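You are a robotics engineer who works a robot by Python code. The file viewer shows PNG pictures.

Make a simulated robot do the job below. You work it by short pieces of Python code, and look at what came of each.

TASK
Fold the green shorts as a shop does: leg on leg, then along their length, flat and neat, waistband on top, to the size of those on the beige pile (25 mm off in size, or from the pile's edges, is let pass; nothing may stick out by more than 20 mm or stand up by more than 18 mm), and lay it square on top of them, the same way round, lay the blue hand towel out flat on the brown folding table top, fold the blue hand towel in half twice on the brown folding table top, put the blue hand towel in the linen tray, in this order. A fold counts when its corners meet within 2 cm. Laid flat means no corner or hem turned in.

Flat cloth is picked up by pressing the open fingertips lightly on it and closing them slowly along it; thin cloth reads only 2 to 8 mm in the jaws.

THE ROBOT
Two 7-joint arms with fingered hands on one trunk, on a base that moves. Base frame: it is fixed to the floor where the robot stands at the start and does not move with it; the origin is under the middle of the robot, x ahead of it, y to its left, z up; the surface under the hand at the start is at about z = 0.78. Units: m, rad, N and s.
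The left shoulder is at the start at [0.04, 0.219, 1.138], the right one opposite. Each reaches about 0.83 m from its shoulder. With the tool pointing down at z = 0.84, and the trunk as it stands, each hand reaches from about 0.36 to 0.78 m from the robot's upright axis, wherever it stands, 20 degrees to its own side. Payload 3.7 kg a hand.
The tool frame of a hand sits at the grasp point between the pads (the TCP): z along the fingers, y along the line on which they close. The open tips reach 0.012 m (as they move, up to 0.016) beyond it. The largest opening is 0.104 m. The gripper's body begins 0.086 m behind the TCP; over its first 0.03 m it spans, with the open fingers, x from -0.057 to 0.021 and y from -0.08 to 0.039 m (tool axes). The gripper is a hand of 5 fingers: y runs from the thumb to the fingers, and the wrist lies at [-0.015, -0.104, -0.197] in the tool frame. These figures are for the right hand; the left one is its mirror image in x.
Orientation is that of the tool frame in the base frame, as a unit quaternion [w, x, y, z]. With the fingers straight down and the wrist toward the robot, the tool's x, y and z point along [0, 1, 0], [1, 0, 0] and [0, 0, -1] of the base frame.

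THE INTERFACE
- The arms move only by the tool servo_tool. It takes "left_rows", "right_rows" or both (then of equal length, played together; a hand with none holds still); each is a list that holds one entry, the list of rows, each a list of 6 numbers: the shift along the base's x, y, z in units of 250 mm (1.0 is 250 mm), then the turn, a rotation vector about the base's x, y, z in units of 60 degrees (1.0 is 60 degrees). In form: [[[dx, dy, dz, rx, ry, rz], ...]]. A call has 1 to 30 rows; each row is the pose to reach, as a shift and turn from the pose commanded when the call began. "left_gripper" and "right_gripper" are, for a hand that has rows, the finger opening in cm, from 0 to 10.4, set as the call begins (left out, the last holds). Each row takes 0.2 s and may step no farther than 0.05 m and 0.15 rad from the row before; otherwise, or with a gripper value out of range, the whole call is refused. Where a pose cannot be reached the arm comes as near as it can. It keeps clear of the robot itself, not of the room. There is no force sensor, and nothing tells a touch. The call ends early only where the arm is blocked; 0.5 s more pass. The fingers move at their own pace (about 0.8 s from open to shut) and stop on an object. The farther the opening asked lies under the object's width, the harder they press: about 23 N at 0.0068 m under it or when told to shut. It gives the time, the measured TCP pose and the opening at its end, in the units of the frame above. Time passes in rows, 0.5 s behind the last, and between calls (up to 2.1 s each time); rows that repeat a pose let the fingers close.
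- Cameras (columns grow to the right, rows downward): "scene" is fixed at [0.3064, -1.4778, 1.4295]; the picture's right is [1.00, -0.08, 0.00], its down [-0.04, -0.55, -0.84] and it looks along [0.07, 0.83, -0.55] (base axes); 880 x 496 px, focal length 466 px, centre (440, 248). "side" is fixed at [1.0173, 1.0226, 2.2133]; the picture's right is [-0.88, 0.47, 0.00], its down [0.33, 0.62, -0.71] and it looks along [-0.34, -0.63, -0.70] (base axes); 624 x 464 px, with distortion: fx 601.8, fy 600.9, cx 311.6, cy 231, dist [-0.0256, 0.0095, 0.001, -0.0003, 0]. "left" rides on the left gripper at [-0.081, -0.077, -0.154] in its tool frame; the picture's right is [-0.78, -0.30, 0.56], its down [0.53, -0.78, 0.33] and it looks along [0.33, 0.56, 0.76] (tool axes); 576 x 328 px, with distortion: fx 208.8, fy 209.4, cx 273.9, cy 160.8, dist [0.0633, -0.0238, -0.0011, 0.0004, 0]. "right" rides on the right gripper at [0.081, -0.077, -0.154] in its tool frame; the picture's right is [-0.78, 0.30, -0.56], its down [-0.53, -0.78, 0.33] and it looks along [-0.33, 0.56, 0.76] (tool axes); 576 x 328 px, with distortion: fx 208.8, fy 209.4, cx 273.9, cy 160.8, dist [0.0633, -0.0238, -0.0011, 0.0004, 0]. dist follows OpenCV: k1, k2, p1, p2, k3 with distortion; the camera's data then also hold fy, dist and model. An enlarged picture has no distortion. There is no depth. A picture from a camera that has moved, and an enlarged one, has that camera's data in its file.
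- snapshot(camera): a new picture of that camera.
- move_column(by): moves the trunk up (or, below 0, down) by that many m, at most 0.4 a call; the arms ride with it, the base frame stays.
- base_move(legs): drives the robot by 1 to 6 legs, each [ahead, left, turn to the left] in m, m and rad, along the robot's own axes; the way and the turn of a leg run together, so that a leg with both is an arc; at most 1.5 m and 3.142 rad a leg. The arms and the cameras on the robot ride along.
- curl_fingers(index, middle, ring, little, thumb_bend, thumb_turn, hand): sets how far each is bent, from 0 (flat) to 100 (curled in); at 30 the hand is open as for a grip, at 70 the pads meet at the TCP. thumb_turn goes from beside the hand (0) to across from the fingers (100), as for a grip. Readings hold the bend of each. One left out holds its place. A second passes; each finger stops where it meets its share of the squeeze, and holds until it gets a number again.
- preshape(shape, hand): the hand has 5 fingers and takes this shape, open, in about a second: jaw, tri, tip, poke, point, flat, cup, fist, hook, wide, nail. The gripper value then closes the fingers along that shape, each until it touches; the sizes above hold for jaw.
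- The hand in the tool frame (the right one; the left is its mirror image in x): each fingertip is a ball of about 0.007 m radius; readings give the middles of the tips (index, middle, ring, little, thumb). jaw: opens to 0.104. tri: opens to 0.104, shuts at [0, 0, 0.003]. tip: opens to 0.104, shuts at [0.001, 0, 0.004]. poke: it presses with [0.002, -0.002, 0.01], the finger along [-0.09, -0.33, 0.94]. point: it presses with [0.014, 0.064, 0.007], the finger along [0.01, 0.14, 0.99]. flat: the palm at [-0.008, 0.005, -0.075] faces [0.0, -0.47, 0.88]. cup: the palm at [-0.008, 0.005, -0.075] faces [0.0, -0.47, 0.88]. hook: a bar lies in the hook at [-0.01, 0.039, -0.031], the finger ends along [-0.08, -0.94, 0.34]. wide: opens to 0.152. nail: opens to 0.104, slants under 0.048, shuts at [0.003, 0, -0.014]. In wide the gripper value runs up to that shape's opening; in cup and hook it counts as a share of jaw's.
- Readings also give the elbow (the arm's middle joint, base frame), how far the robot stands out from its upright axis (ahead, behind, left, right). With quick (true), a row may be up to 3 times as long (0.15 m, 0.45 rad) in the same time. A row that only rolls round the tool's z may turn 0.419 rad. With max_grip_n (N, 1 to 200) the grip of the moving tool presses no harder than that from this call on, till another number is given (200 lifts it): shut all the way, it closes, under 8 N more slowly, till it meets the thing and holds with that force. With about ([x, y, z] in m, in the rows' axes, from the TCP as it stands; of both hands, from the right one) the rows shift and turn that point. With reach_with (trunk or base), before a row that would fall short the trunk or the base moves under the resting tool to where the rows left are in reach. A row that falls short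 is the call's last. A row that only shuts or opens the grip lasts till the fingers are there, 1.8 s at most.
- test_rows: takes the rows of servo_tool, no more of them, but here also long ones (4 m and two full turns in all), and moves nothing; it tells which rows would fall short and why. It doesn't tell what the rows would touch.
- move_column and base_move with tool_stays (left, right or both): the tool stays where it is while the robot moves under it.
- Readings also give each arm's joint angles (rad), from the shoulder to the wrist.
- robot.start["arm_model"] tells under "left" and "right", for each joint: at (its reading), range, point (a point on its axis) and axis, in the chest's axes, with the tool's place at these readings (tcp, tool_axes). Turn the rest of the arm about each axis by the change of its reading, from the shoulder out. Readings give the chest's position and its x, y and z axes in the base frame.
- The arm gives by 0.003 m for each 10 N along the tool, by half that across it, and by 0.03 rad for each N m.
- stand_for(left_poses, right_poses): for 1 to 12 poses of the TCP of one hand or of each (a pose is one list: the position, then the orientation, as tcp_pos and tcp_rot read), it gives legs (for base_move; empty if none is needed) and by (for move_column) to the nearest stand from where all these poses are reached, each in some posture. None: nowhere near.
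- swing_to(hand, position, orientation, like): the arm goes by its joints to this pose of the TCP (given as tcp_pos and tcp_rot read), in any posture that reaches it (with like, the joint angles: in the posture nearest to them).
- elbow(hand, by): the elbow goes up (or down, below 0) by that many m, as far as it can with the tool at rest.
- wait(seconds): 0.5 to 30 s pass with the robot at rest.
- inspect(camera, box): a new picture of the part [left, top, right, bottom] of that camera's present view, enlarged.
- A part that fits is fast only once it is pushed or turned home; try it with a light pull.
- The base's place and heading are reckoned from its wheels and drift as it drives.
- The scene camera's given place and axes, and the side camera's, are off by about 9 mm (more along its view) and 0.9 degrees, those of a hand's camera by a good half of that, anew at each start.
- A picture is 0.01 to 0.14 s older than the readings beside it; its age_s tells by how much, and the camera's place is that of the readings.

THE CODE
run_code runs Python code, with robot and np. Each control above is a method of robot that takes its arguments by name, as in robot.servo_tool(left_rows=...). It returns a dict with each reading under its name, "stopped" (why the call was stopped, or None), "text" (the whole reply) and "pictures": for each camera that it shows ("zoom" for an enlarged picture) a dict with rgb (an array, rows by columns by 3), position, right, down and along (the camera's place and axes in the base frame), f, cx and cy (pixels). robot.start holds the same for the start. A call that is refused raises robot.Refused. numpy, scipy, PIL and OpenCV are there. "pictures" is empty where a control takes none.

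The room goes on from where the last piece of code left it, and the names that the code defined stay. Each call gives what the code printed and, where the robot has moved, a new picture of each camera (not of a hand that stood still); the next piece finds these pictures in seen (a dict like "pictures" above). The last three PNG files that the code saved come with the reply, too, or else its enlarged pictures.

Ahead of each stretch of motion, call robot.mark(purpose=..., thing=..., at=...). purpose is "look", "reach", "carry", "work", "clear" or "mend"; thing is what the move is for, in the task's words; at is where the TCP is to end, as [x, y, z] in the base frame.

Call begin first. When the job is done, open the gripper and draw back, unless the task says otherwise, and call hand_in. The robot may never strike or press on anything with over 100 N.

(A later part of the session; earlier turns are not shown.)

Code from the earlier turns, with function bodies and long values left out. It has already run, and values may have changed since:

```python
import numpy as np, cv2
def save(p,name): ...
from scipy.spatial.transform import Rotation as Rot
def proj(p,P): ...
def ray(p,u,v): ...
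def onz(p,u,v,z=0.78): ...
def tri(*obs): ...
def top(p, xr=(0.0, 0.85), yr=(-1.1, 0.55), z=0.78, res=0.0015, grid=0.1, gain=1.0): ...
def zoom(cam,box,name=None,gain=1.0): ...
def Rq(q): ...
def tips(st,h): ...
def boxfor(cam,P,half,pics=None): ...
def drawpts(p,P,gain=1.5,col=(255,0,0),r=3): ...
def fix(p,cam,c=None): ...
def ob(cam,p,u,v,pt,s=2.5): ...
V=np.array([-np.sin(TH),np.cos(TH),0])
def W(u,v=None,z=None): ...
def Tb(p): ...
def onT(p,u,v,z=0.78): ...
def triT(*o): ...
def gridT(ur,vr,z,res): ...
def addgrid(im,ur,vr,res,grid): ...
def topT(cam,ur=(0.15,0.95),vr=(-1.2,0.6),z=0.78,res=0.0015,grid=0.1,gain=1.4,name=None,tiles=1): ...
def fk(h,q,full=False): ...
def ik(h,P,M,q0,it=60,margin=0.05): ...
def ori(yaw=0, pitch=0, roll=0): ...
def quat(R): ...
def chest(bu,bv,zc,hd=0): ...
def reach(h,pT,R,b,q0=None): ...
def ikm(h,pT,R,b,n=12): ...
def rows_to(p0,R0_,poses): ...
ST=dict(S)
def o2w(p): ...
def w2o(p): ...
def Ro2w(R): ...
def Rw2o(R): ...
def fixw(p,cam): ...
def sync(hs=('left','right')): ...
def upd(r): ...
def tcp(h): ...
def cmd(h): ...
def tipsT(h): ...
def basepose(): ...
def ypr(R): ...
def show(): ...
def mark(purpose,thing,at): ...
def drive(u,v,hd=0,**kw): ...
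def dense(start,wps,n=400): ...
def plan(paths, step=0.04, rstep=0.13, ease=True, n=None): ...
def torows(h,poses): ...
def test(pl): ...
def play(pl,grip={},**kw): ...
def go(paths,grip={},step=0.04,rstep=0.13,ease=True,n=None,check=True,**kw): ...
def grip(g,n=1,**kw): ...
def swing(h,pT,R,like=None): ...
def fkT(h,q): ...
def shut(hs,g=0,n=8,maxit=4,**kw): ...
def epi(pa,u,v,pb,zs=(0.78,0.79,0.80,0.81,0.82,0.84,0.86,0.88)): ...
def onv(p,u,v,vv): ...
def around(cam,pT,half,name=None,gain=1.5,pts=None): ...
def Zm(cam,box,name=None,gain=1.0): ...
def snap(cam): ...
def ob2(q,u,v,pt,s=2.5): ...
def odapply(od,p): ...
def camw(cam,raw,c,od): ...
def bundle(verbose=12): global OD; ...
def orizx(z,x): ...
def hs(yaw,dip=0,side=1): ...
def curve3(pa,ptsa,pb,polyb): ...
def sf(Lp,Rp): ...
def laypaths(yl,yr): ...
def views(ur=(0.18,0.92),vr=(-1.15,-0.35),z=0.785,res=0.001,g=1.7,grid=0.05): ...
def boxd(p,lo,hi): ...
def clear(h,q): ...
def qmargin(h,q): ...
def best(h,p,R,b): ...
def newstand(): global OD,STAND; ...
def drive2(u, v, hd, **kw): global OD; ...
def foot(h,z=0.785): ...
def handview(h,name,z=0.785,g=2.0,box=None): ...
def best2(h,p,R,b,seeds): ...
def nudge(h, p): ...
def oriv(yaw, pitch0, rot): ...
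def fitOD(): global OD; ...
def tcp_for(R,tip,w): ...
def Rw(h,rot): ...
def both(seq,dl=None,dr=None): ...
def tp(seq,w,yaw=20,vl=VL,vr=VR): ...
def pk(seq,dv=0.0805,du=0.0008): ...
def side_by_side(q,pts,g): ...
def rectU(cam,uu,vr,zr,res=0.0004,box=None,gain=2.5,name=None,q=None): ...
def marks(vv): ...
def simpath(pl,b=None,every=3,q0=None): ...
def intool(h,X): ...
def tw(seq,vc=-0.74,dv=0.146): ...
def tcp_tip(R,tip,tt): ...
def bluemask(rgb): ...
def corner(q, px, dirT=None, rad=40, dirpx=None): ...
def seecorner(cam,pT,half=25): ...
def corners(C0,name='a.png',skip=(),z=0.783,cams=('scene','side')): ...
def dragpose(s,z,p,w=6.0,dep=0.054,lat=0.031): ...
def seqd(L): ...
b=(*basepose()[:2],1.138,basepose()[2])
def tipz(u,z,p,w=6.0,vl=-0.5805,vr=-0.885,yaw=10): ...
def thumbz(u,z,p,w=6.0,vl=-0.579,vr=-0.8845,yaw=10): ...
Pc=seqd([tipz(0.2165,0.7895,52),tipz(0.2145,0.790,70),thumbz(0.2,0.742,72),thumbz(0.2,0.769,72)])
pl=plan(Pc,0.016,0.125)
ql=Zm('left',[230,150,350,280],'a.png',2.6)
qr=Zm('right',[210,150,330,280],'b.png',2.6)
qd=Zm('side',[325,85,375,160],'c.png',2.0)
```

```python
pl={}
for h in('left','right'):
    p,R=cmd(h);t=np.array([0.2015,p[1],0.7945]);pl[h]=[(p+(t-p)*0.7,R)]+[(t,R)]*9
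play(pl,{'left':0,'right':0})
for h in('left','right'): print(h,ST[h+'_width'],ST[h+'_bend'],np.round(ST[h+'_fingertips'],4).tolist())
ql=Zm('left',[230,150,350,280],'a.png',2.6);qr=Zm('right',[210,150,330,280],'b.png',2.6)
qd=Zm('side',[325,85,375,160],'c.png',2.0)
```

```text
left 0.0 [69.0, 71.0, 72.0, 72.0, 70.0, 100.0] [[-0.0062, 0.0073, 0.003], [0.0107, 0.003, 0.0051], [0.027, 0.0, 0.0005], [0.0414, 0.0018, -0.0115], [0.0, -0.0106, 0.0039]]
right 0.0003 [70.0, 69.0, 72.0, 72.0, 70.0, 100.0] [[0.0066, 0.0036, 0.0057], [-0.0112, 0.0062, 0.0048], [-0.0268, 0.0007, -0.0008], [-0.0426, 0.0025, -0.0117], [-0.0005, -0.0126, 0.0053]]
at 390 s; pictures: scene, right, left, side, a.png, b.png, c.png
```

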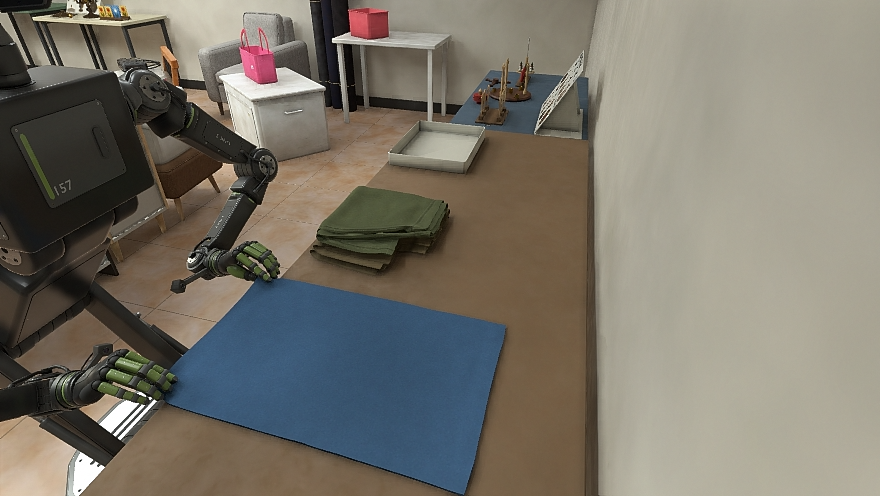

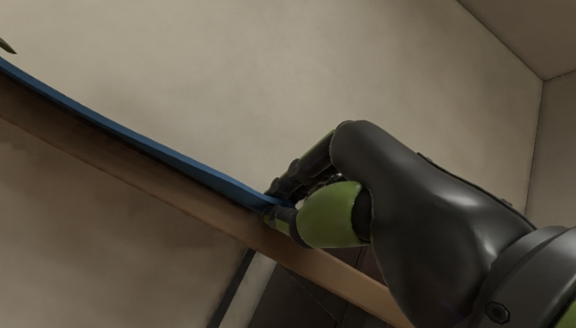

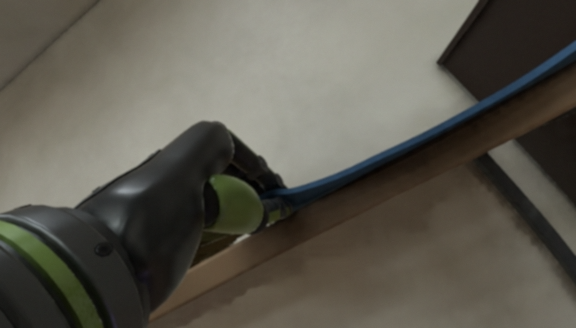

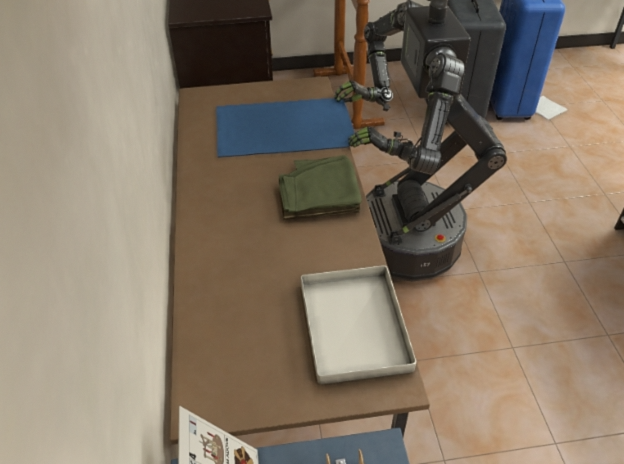

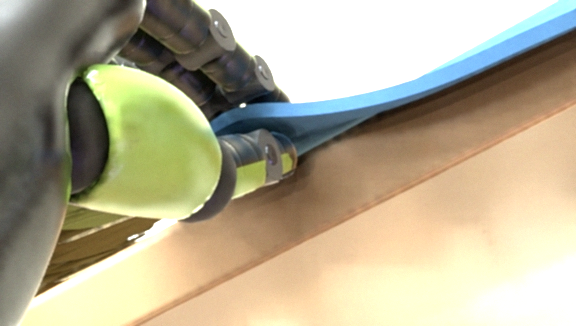

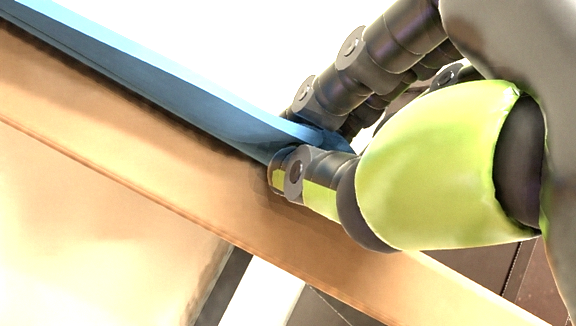

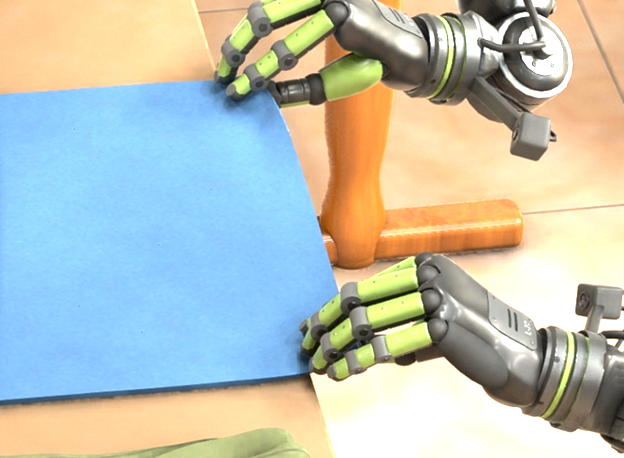

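```python
RL0=cmd('left')[1];RR0=cmd('right')[1];vl0=tcp('left')[1];vr0=tcp('right')[1];print(tcp('left'),tcp('right'))
def Rv(h,rot): return Rot.from_rotvec(-V*np.radians(rot))*(RL0 if h=='left' else RR0)
def fd(seq,sl=0.0015):
    # (u,z,pitch,dv,du between hands)
    return {'left':[(np.array([u+du/2,vl0-sl+dv,z]),Rv('left',p-72)) for u,z,p,dv,du in seq],'right':[(np.array([u-du/2,vr0+sl+dv,z]),Rv('right',p-72)) for u,z,p,dv,du in seq]}
PF1=fd([(0.206,0.812,70,0,0),(0.232,0.852,63,0,0),(0.295,0.915,47,0,0),(0.378,0.968,22,0,0)])
pl=plan(PF1,0.03,0.11);b=(*basepose()[:2],1.138,basepose()[2]);simpath(pl,b,0)
mark('work','blue hand towel',(0.694,-0.90,0.803))
play(pl);show()
bu,bv,hd=basepose()
drive2(bu+0.178,bv-0.014,hd);show()
qs=Zm('scene',[200,170,560,496],None);qd=Zm('side',[200,40,350,170],None)
pts=np.vstack([tipsT('left'),tipsT('right')])
save(drawpts(qs,W(pts),2.0),'a.png');save(drawpts(qd,W(pts),1.7),'b.png')
```

```text
[ 0.20058041 -0.58144224  0.7955    ] [ 0.20212687 -0.88191511  0.7951    ]
left maxerr 0.0002 min elbow z 0.915 min clear 0.034 end [ 1.26  0.82 -1.32  2.17  0.45 -1.26  1.36]
right maxerr 0.0003 min elbow z 0.961 min clear 0.054 end [ 1.41  1.1  -1.5   2.19  0.53 -1.    1.37]
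t 392.9 base [-0.142 -0.696  0.402] chest z 1.1381
left [ 0.379  -0.5837  0.9692] [-3.5 22.5 -8.5] w 0.0 q [ 1.27  0.82 -1.33  2.18  0.45 -1.25  1.38] elb [ 0.11 -0.26  1.08]
right [ 0.3775 -0.8816  0.9667] [ 3.5 22.   8.2] w 0.0003 q [ 1.39  1.1  -1.47  2.21  0.53 -1.02  1.35] elb [ 0.06 -1.19  1.11]
t 395.3 base [ 0.043 -0.709  0.574] chest z 1.1372
left [ 0.5614 -0.5997  0.9687] [-3.5 22.5 -8.5] w 0.0 q [ 1.26  0.83 -1.33  2.18  0.45 -1.25  1.38] elb [ 0.3  -0.27  1.08]
right [ 0.5608 -0.8963  0.9675] [ 3.5 22.   8.2] w 0.0003 q [ 1.39  1.1  -1.47  2.21  0.53 -1.01  1.35] elb [ 0.24 -1.2   1.11]
at 396 s; pictures: scene, right, left, side, a.png, b.png
```

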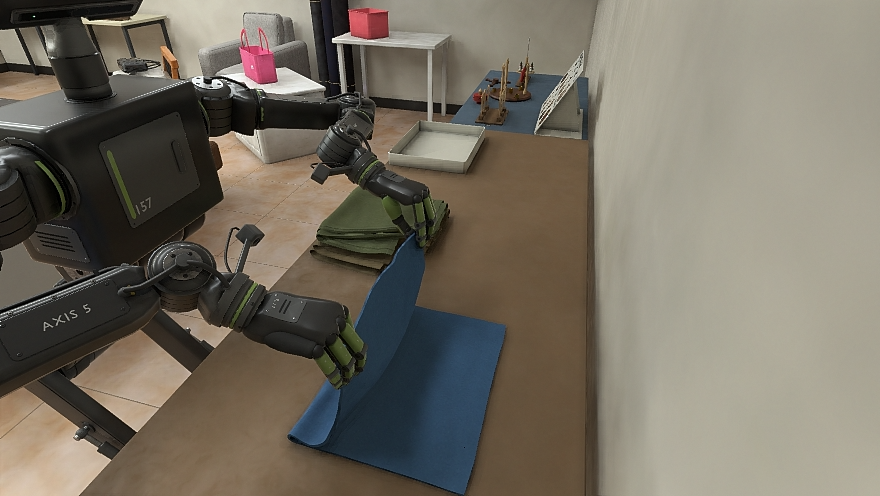

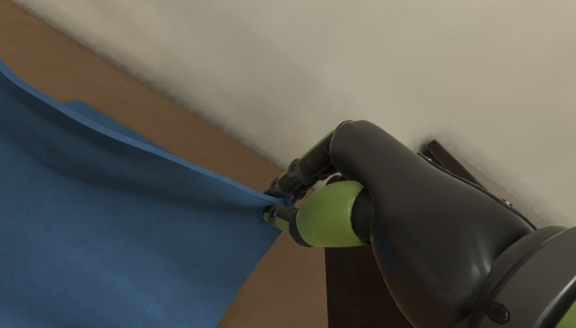

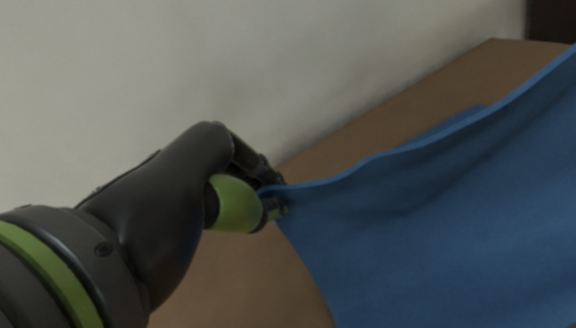

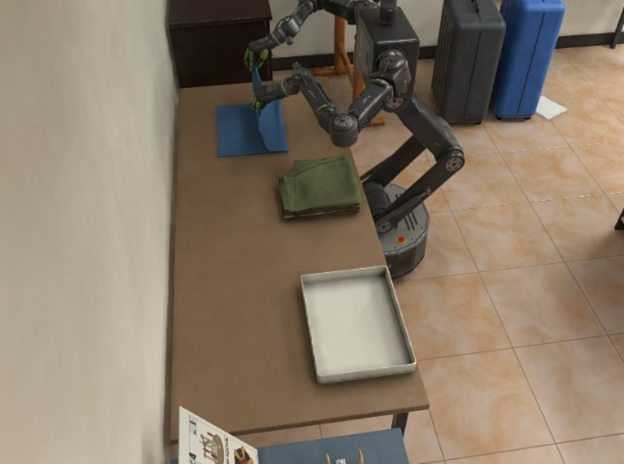

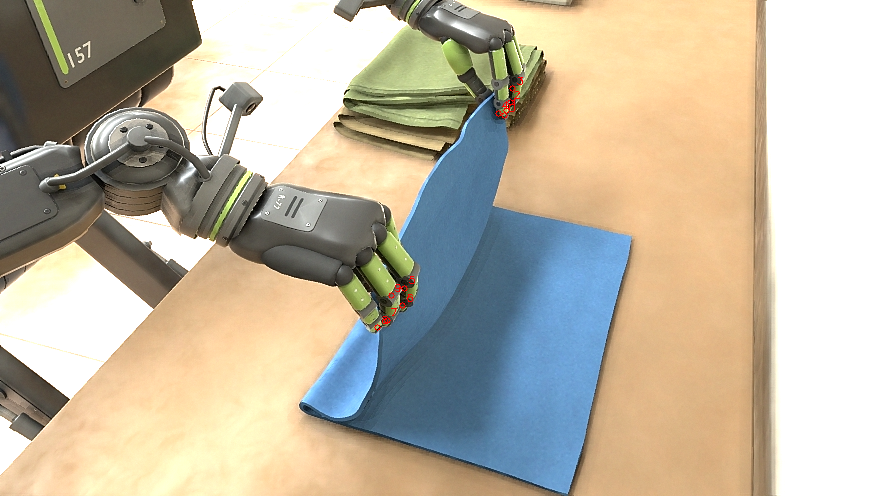

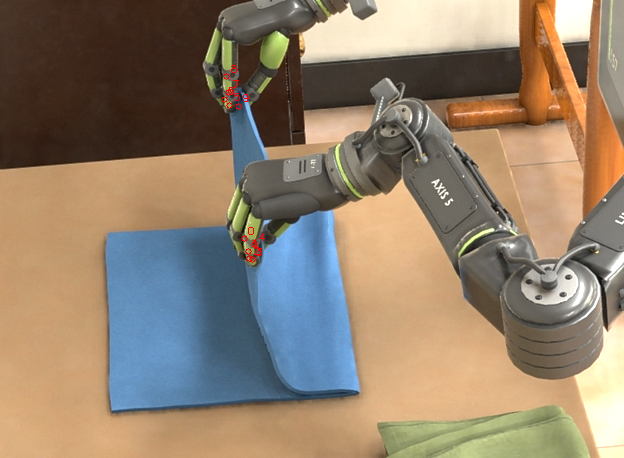

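```python
zs=Zm('scene',[275,395,375,465],'a.png',2.3);zd=Zm('side',[262,130,298,160],'b.png',2.0)
zs1=Zm('scene',[300,200,450,400]);zd1=Zm('side',[238,45,278,125])
im1=drawpts(zs1,W(pts),2.3);im2=drawpts(zd1,W(pts),2.0);save(np.vstack([np.asarray(im1),np.pad(np.asarray(im2),((0,0),(0,256),(0,0)))]),'c.png')
print(proj(zs1,W(pts)).round(0).tolist(),(proj(zd1,W(pts))+[0,496]).round(0).tolist())
```

```text
[[557.0, 113.0], [561.0, 105.0], [566.0, 92.0], [570.0, 69.0], [546.0, 110.0], [394.0, 395.0], [391.0, 423.0], [366.0, 447.0], [350.0, 459.0], [372.0, 407.0]] [[298.0, 853.0], [304.0, 874.0], [307.0, 886.0], [310.0, 888.0], [315.0, 864.0], [274.0, 637.0], [265.0, 627.0], [272.0, 615.0], [269.0, 591.0], [289.0, 638.0]]
at 396 s; pictures: a.png, b.png, c.png
```

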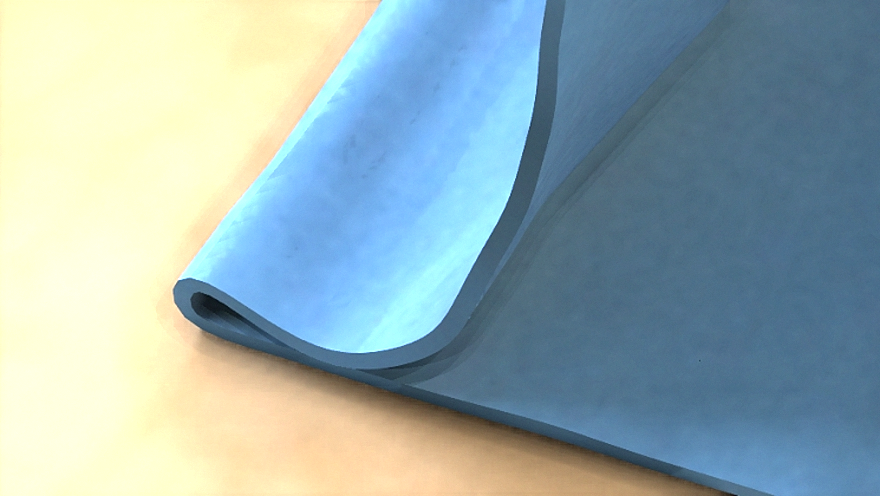

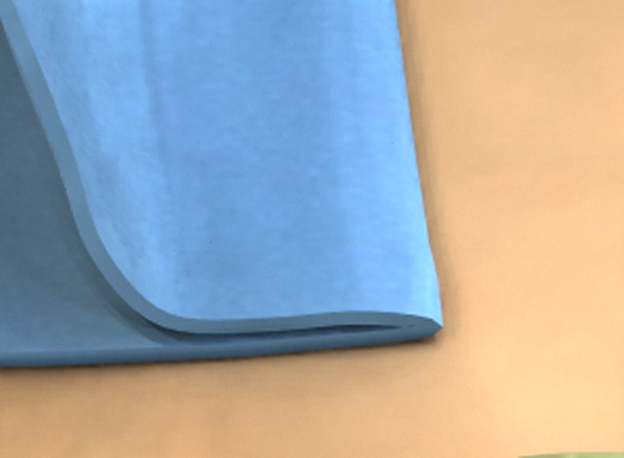

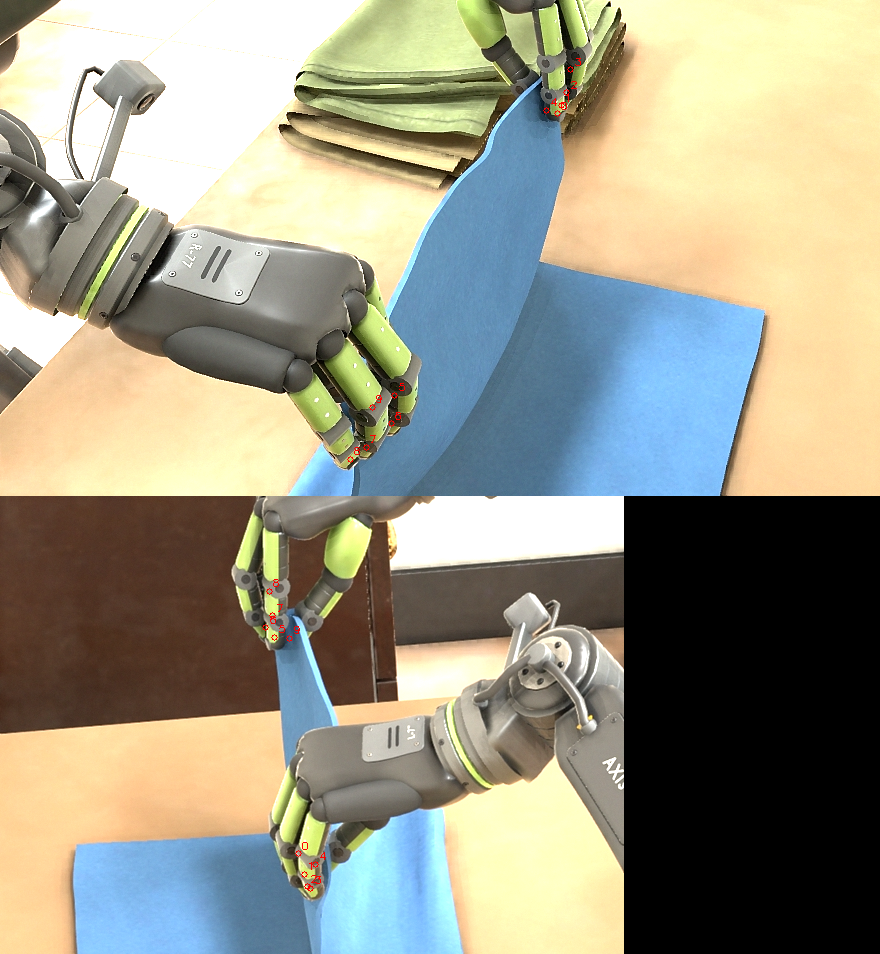

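```python
tl=tips(ST,'left');tr=tips(ST,'right')
ob2(zs1,553,111,tl[0],2);ob2(zs1,345,458,tr[3],2.5);ob2(zd1,315,395,tl[3],2);ob2(zd1,277,143,tr[0],2);fitOD()
print(tcp('left'),tcp('right'))
print('lower right edge',[onT(zs,*p,0.780).round(4).tolist() for p in[(300,362),(500,432),(690,490)]])
vR=onT(zs,300,362,0.780)[1]
print('crease R',[onv(zs,*p,vR).round(4).tolist() for p in[(174,297),(190,279),(215,333),(360,353)]])
print('lower left edge',[onT(zd,*p,0.780).round(4).tolist() for p in[(420,341),(200,360),(10,367)]])
vL=onT(zd,420,341,0.780)[1]
print('crease L',[onv(zd,*p,vL).round(4).tolist() for p in[(441,324),(380,311),(200,320)]])
CF=corners({'C':(0.732,-0.571,0.784),'A':(0.725,-0.928,0.784)},name='d.png')
```

```text
res [ 0.3  0.3  0.5 -1.   0.1 -1.2  0.5 -0.8] OD [-0.0081  0.0229  0.0364] base [ 0.0399 -0.7084  0.6301]
[ 0.55860677 -0.59840858  0.9687    ] [ 0.55825034 -0.8950206   0.9675    ]
lower right edge [[0.474, -0.9168, 0.78], [0.5227, -0.9202, 0.78], [0.5665, -0.9216, 0.78]]
crease R [[0.446, -0.917, 0.792], [0.451, -0.917, 0.8], [0.454, -0.917, 0.782], [0.49, -0.917, 0.79]]
lower left edge [[0.4622, -0.5617, 0.78], [0.5188, -0.5625, 0.78], [0.5672, -0.5671, 0.78]]
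crease L [[0.457, -0.562, 0.785], [0.472, -0.562, 0.791], [0.518, -0.562, 0.793]]
C [[0.7301, -0.57, 0.783], [0.7303, -0.5682, 0.783]] (array([ 0.7302, -0.5692,  0.7822]), [0.0002, 0.0002])
A [[0.7243, -0.9285, 0.783], [0.7247, -0.9268, 0.783]] (array([ 0.7245, -0.928 ,  0.7822]), [0.0002, 0.0002])
at 396 s; pictures: d.png
```

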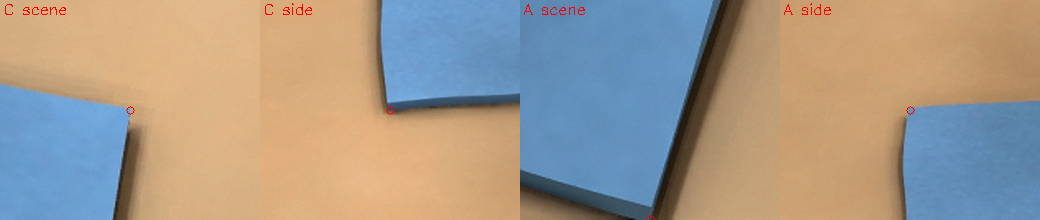

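```python
def fd2(seq,vl=-0.5985,vr=-0.897):
    return {'left':[(np.array([u+du/2,vl,z]),Rv('left',p-72)) for u,z,p,du in seq],'right':[(np.array([u-du/2,vr,z]),Rv('right',p-72)) for u,z,p,du in seq]}
PF2=fd2([(0.614,0.92,8,0.003),(0.654,0.872,-3,0.007),(0.677,0.84,-8,0.01),(0.692,0.815,-11,0.011),(0.695,0.807,-12,0.011)])
pl=plan(PF2,0.022,0.1);b=(*basepose()[:2],1.138,basepose()[2]);simpath(pl,b,0)
play(pl);show()
for h in('left','right'): print(h,tipsT(h).round(3).tolist())
zs=Zm('scene',[440,270,540,350],'a.png',2.3);zd=Zm('side',[205,80,255,165],'b.png',2.0)
zs2=Zm('scene',[400,420,510,496],'c.png',2.3)
```

```text
left maxerr 0.0002 min elbow z 1.052 min clear 0.193 end [ 1.28  0.25 -1.36  0.77  1.21 -1.    0.54]
right maxerr 0.0003 min elbow z 1.073 min clear 0.212 end [ 1.34  0.5  -1.54  0.94  1.41 -0.91  0.49]
t 400.0 base [ 0.04  -0.708  0.63 ] chest z 1.1373
left [ 0.7023 -0.596   0.8084] [ -3.4 -11.8 -10.4] w 0.0 q [ 1.27  0.28 -1.33  0.82  1.19 -1.02  0.55] elb [ 0.38 -0.42  1.05]
right [ 0.6925 -0.8962  0.8063] [  3.3 -11.8  10. ] w 0.0003 q [ 1.33  0.51 -1.52  0.96  1.38 -0.93  0.51] elb [ 0.36 -1.06  1.07]
left [[0.707, -0.605, 0.804], [0.704, -0.586, 0.8], [0.703, -0.57, 0.803], [0.707, -0.552, 0.812], [0.696, -0.596, 0.806]]
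right [[0.694, -0.889, 0.803], [0.697, -0.905, 0.799], [0.692, -0.923, 0.801], [0.698, -0.94, 0.81], [0.682, -0.895, 0.804]]
at 400 s; pictures: scene, right, left, side, a.png, b.png, c.png
```

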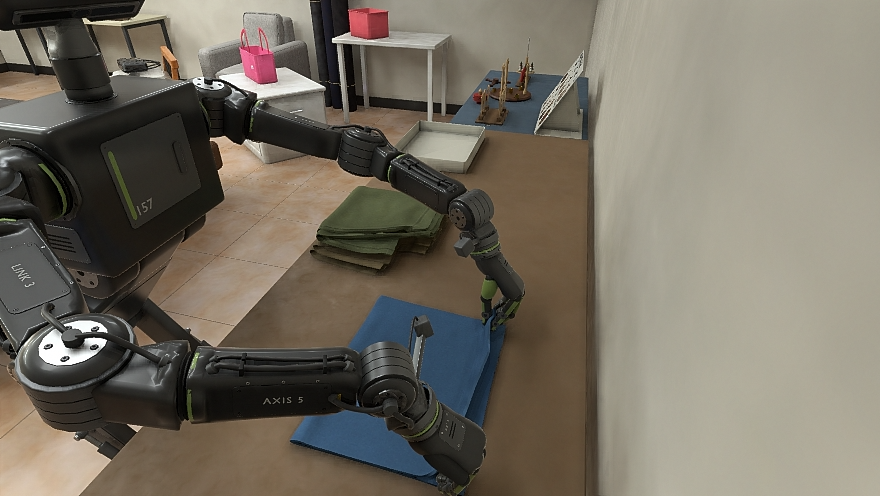

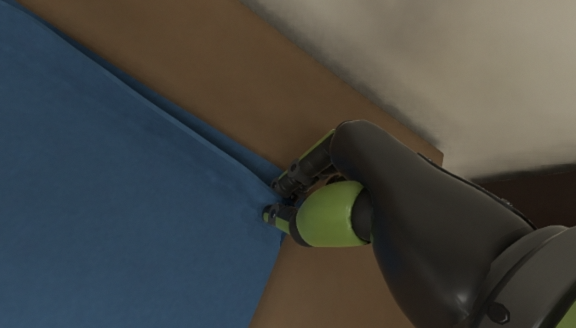

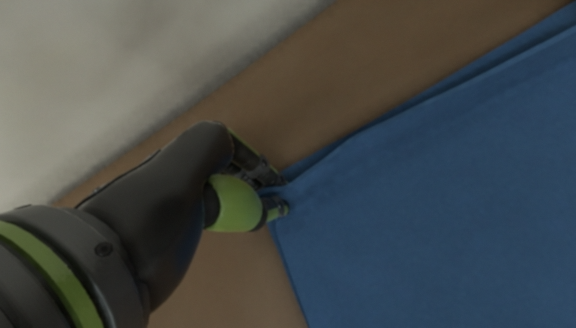

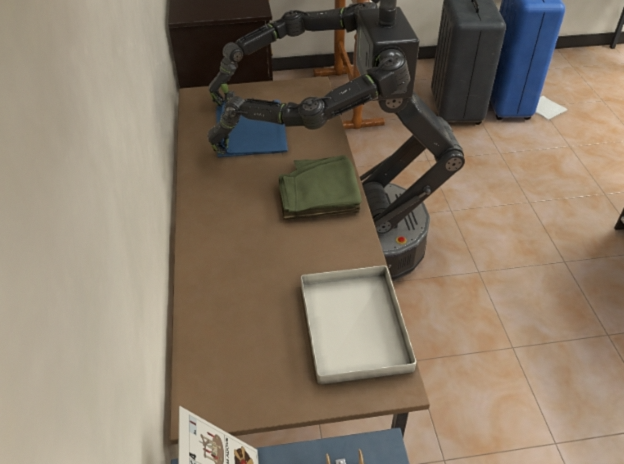

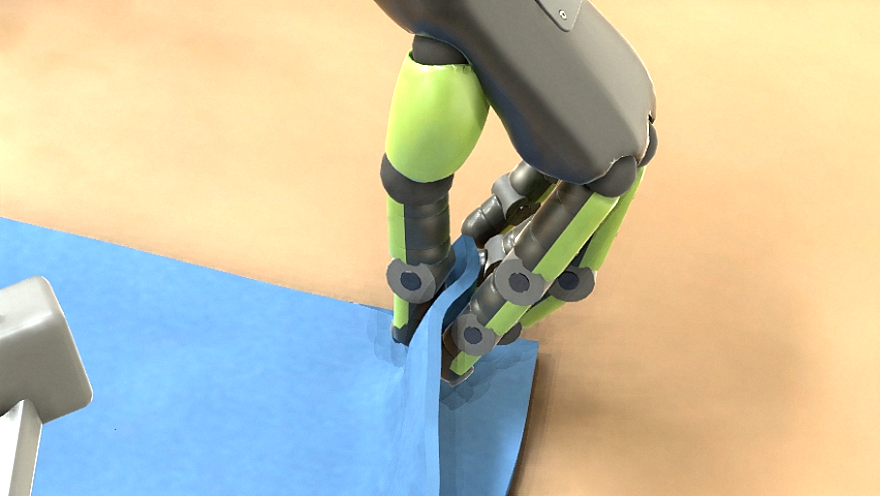

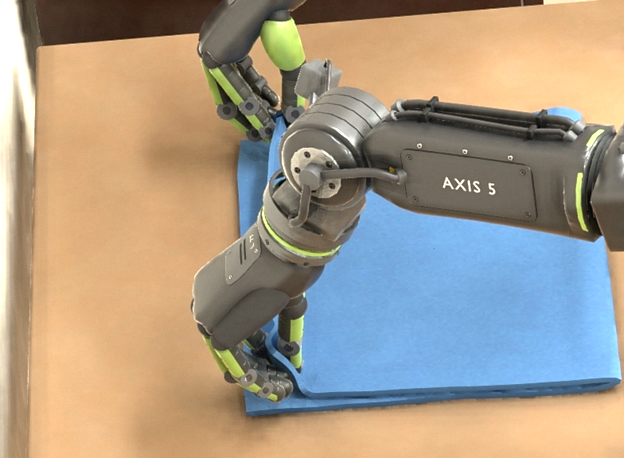

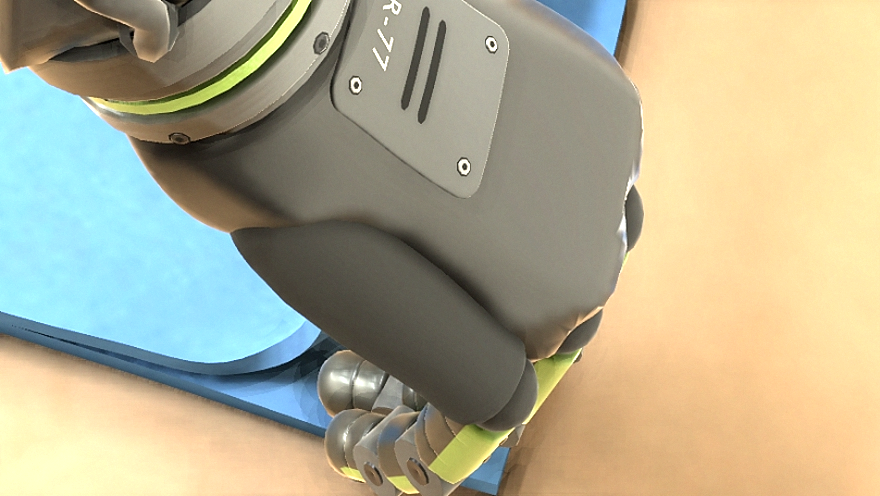

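```python
mark('clear','blue hand towel',(0.66,-0.87,0.90))
pl={}
for h in('left','right'):
    p,R=cmd(h);pl[h]=[(p+np.array([a,0,z]),Rv(h,pp-72)) for a,z,pp in[(0.004,0.005,-11),(0.011,0.008,-9),(0.017,0.009,-7),(0.02,0.012,-6),(0.02,0.028,-5),(0.014,0.055,-4),(0.004,0.08,-3)]]
play(pl,{'left':6.0,'right':6.0});show()
zs=Zm('scene',[440,270,540,350],'a.png',2.3);zd=Zm('side',[205,80,255,165],'b.png',2.0)
zr=Zm('right',[170,130,350,290],'c.png',2.3)
```

```text
t 402.7 base [ 0.04  -0.708  0.63 ] chest z 1.1377
left [ 0.704  -0.5999  0.8892] [-2.9 -3.  -9.4] w 0.0597 q [ 1.36  0.41 -1.35  1.13  1.07 -1.05  0.76] elb [ 0.37 -0.38  1.08]
right [ 0.6961 -0.8964  0.8864] [ 3.2 -2.7  9.7] w 0.0592 q [ 1.44  0.64 -1.52  1.24  1.25 -0.92  0.69] elb [ 0.35 -1.1   1.1 ]
at 403 s; pictures: scene, right, left, side, a.png, b.png, c.png
```

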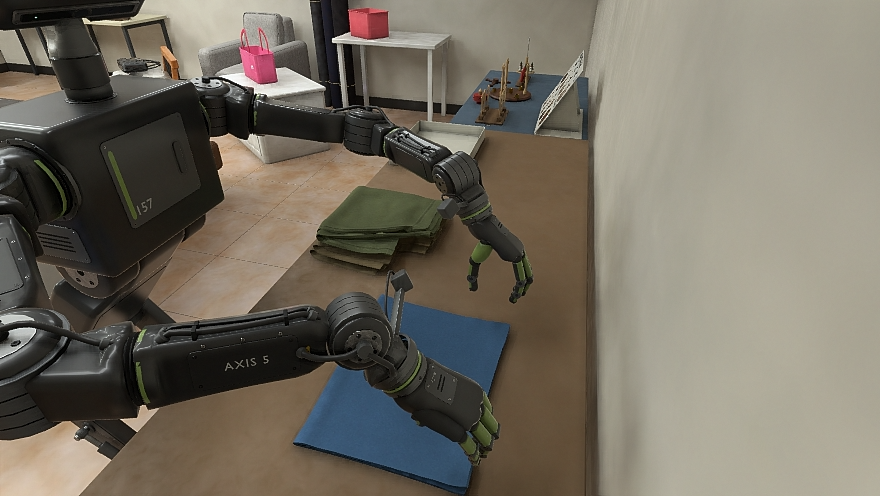

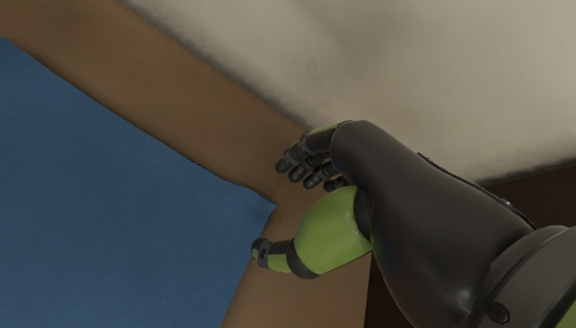

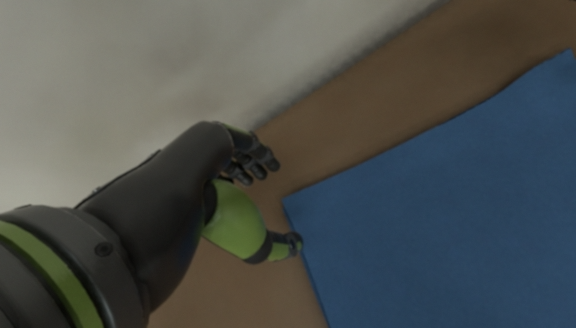

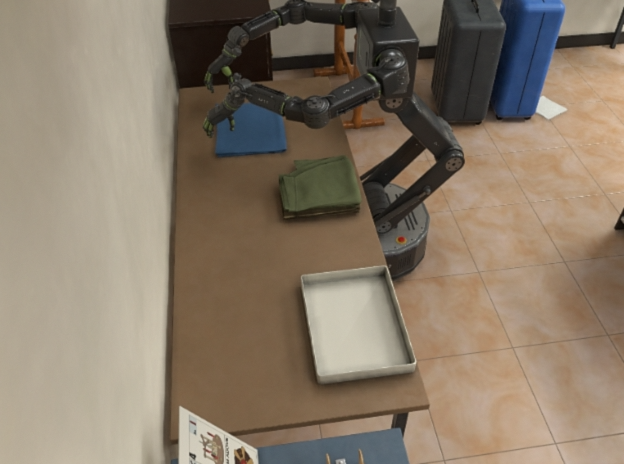

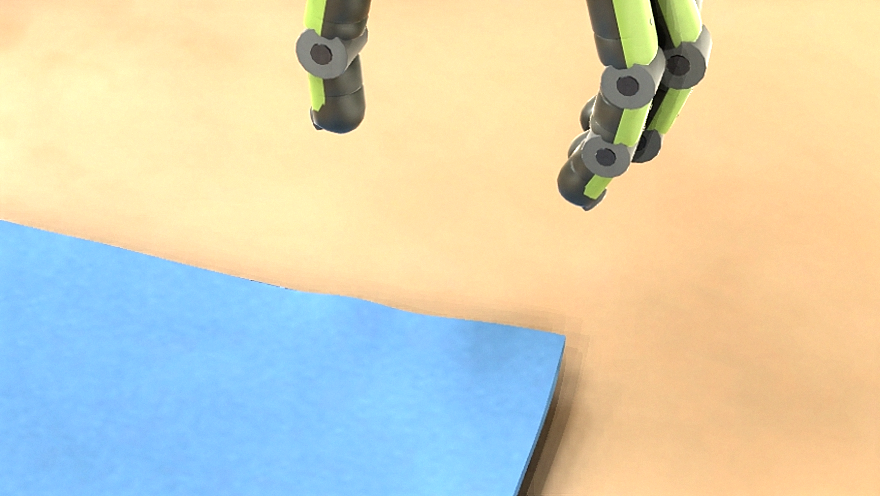

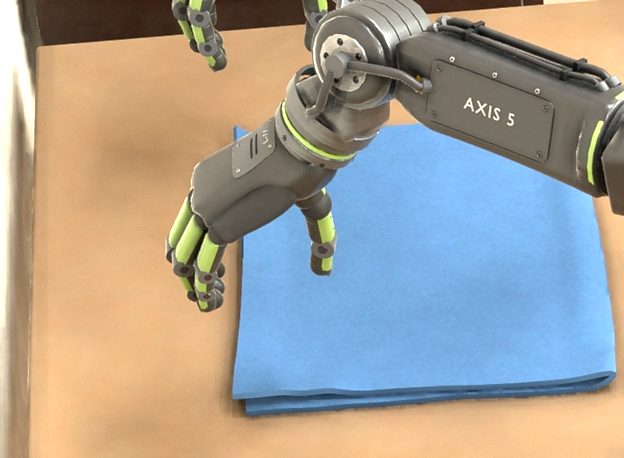

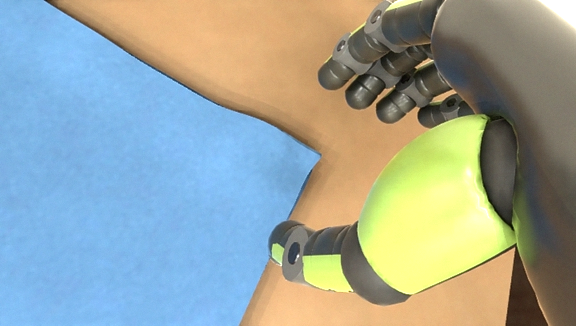

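```python
z1=Zm('side',[207,140,237,164],'a.png',2.0);z2=Zm('scene',[425,450,495,496],'b.png',2.5);z3=Zm('scene',[285,415,345,465],'c.png',2.5)
print('left top corner',triT((zs,565,336),(zd,233,393)),'lower',onT(zd,246,411,0.784))
```

```text
left top corner (array([ 0.7388, -0.5797,  0.7964]), [0.0002, 0.0002]) lower [ 0.73133808 -0.57349039  0.784     ]
at 403 s; pictures: a.png, b.png, c.png
```

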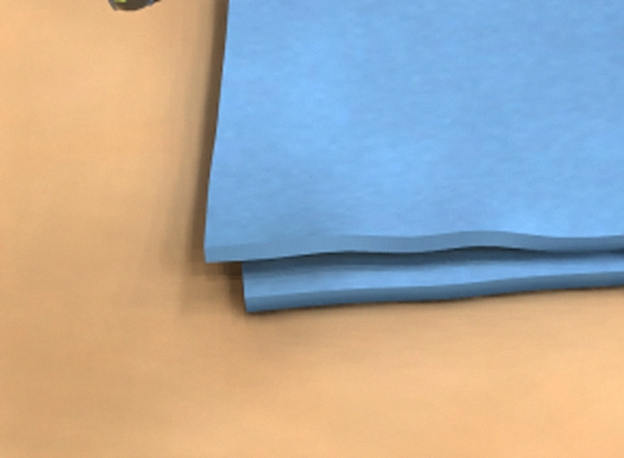

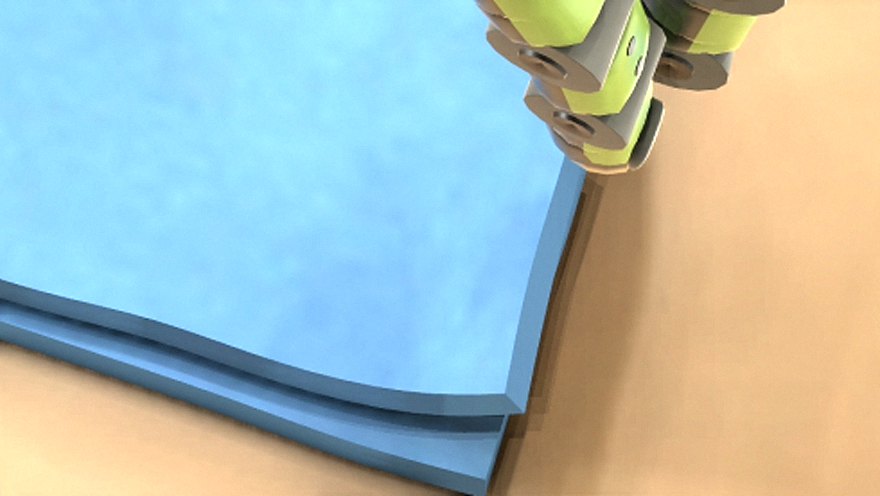

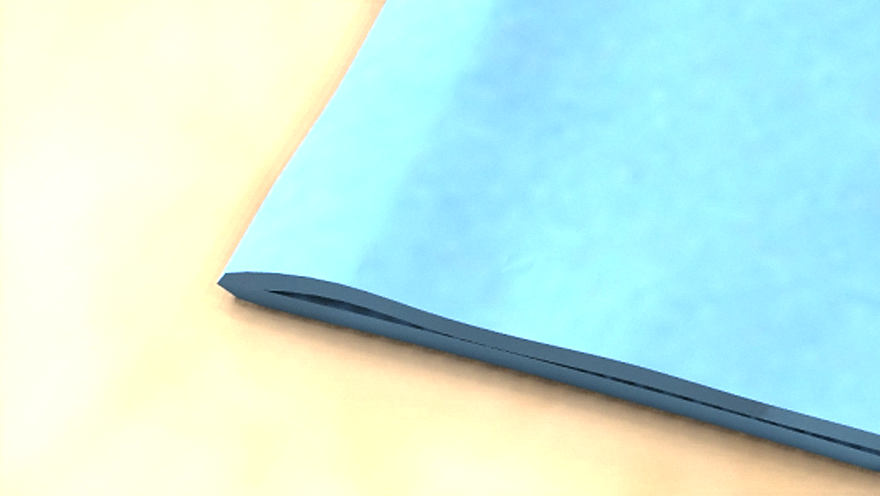

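```python
print('right top',triT((z2,507,393),(zd,234,126)),triT((z2,507,393),(zr,320,154)),'lower',onT(z2,484,478,0.785).round(4),onT(z2,484,495,0.780).round(4))
print('left top',onT(z1,205,246,0.795).round(4),'lower',onT(z1,247,298,0.785).round(4),onT(z1,247,312,0.78).round(4))
print('crease R',onT(z3,219,283,0.785).round(4),'crease L',onT(zd,616,374,0.787).round(4))
```

```text
right top (array([ 0.7273, -0.9239,  0.7997]), [0.0014, 0.0014]) (array([ 0.7271, -0.9248,  0.8024]), [0.0011, 0.0011]) lower [ 0.7243 -0.9273  0.785 ] [ 0.7243 -0.9268  0.78  ]
left top [ 0.7395 -0.5808  0.795 ] lower [ 0.7305 -0.5712  0.785 ] [ 0.7311 -0.5721  0.78  ]
crease R [ 0.456  -0.9207  0.785 ] crease L [ 0.4626 -0.5719  0.787 ]
at 403 s; pictures: none, as the robot has not moved
```

```python
def tcp_idx(h,R,tip,w=6.0):
    x=0.006 if h=='right' else -0.006
    return np.array(tip,float)-Tb(R.apply([x,w/200+0.007,0.004]))
RRs=ori(-12,-5,-15)
print('tips z',[(tcp_idx('right',RRs,(0,0,0.7915))+Tb(RRs.apply(t)))[2].round(4) for t in ST['right_fingertips']])
PP={'right':[((0.56,-0.74,0.885),ori(-5,-4,-5)),(tcp_idx('right',RRs,(0.497,-0.632,0.83)),RRs),(tcp_idx('right',RRs,(0.493,-0.626,0.7915)),RRs)],
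    'left':[((0.67,-0.53,0.92),ori(-15,0,0)),((0.63,-0.495,0.93),ori(-25,0,5)),((0.625,-0.49,0.93),ori(-26,0,6))]}
pl=plan(PP,0.034,0.12);b=(*basepose()[:2],1.138,basepose()[2]);simpath(pl,b,0)
def armpts(h,q,b):
    c,Rc=chest(*b);P,M,pts,_=fk(h,q,True);sg=1 if h=='right' else -1
    el,wr=pts[3],pts[5];cam=P+M@np.array([0.081*sg,-0.077,-0.154])
    sm=[(el+(wr-el)*t,0.05) for t in np.linspace(0,1,6)]+[(wr+(P-wr)*t,0.045) for t in(0.3,0.55,0.8)]+[(cam,0.025)]
    return [(Tb(c+Rc@p),r) for p,r in sm]
def armgap(pl,b):
    q={h:ST[h+'_joint angles'] for h in pl};g=9
    for i in range(len(pl['left'])):
        for h in pl: q[h]=reach(h,*pl[h][i],b,q[h])[0]
        A_=armpts('left',q['left'],b);B_=armpts('right',q['right'],b)
        g=min(g,min(np.linalg.norm(p-p2)-r-r2 for p,r in A_ for p2,r2 in B_))
    return round(g,3)
g=armgap(pl,b);print('gap',g)
if g>0.02:
    mark('reach','blue hand towel',PP['right'][-1][0])
    play(pl);show();print(tipsT('right').round(3))
    zs=Zm('scene',[280,230,540,496],'a.png',2.2)
```

```text
tips z [np.float64(0.7921), np.float64(0.7956), np.float64(0.8027), np.float64(0.8193), np.float64(0.8014)]
right maxerr 0.0001 min elbow z 1.071 min clear 0.18 end [ 1.36 -0.15 -1.8   1.45  0.91 -1.73  1.78]
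left maxerr 0.0003 min elbow z 1.08 min clear 0.235 end [ 1.4   0.82 -1.36  1.6   1.16 -1.07  0.32]
gap 0.047
t 406.7 base [ 0.04  -0.708  0.63 ] chest z 1.1392
left [ 0.6265 -0.4902  0.932 ] [-26.   -0.    5.7] w 0.0597 q [ 1.42  0.83 -1.38  1.61  1.17 -1.06  0.33] elb [ 0.3  -0.27  1.11]
right [ 0.4572 -0.6199  0.8011] [-11.7  -4.8 -15. ] w 0.0592 q [ 1.26 -0.15 -1.7   1.45  0.78 -1.82  1.71] elb [ 0.38 -0.86  1.04]
[[ 0.494 -0.623  0.793]
 [ 0.491 -0.639  0.797]
 [ 0.489 -0.654  0.804]
 [ 0.489 -0.665  0.82 ]
 [ 0.42  -0.613  0.802]]
at 407 s; pictures: scene, right, left, side, a.png
```

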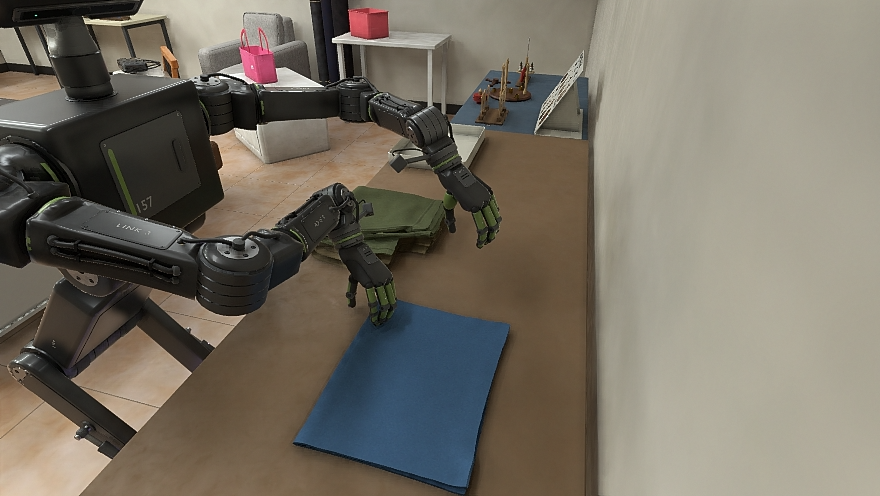

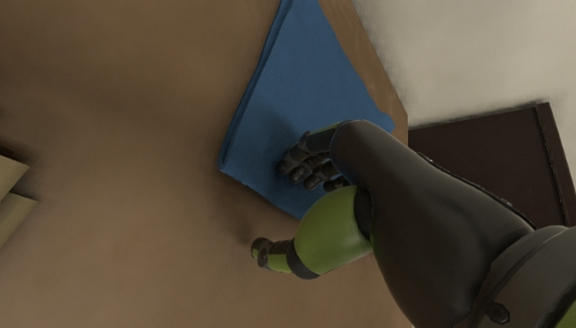

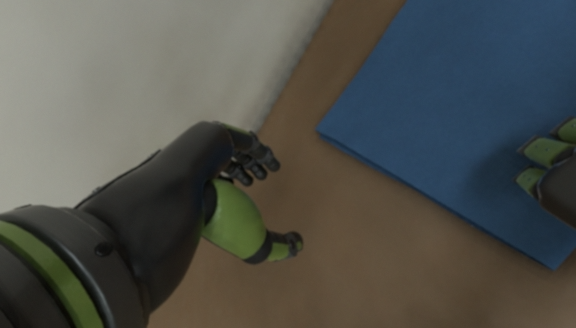

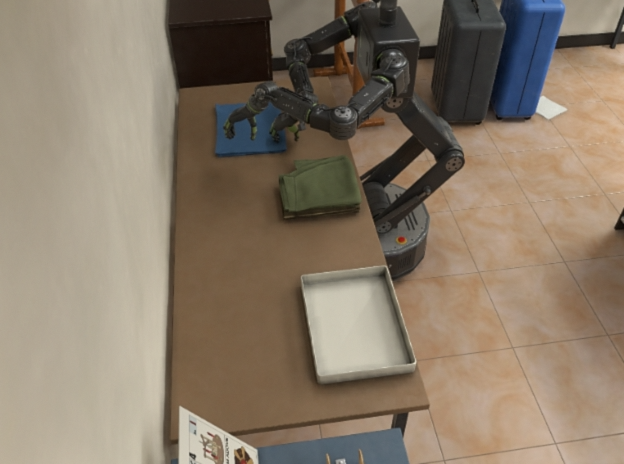

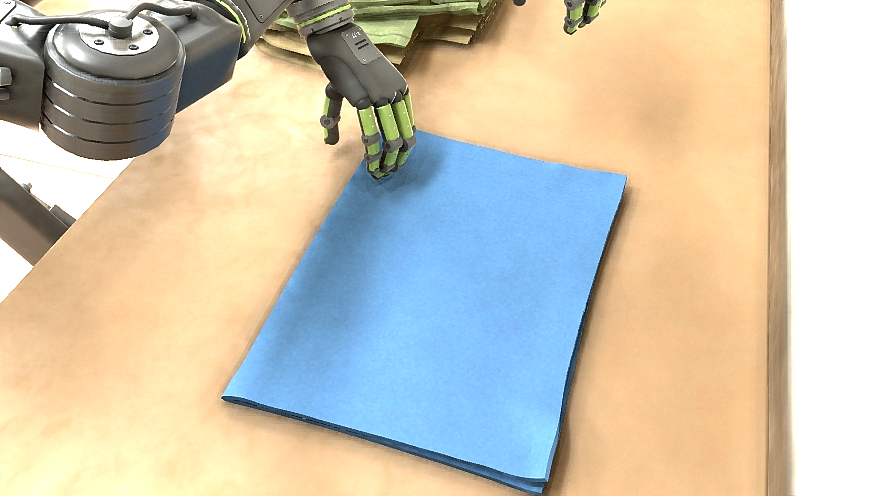

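```python
mark('work','blue hand towel',(0.275,-0.66,0.80))
drive2(-0.14,-0.752,0.6);show();print(tipsT('right').round(3))
views((0.15,0.80),(-1.05,-0.42),0.79,0.0009)
```

```text
t 408.8 base [-0.142 -0.751  0.745] chest z 1.1384
left [ 0.4457 -0.5341  0.9312] [-25.9   0.1   5.7] w 0.0597 q [ 1.42  0.83 -1.38  1.61  1.17 -1.07  0.33] elb [ 0.12 -0.31  1.11]
right [ 0.2757 -0.664   0.8   ] [-11.6  -4.8 -14.9] w 0.0586 q [ 1.26 -0.14 -1.7   1.45  0.78 -1.82  1.71] elb [ 0.2  -0.9   1.04]
[[ 0.311 -0.666  0.791]
 [ 0.31  -0.683  0.796]
 [ 0.308 -0.698  0.803]
 [ 0.307 -0.709  0.819]
 [ 0.238 -0.657  0.801]]
at 409 s; pictures: scene, right, left, side, a.png, b.png
```

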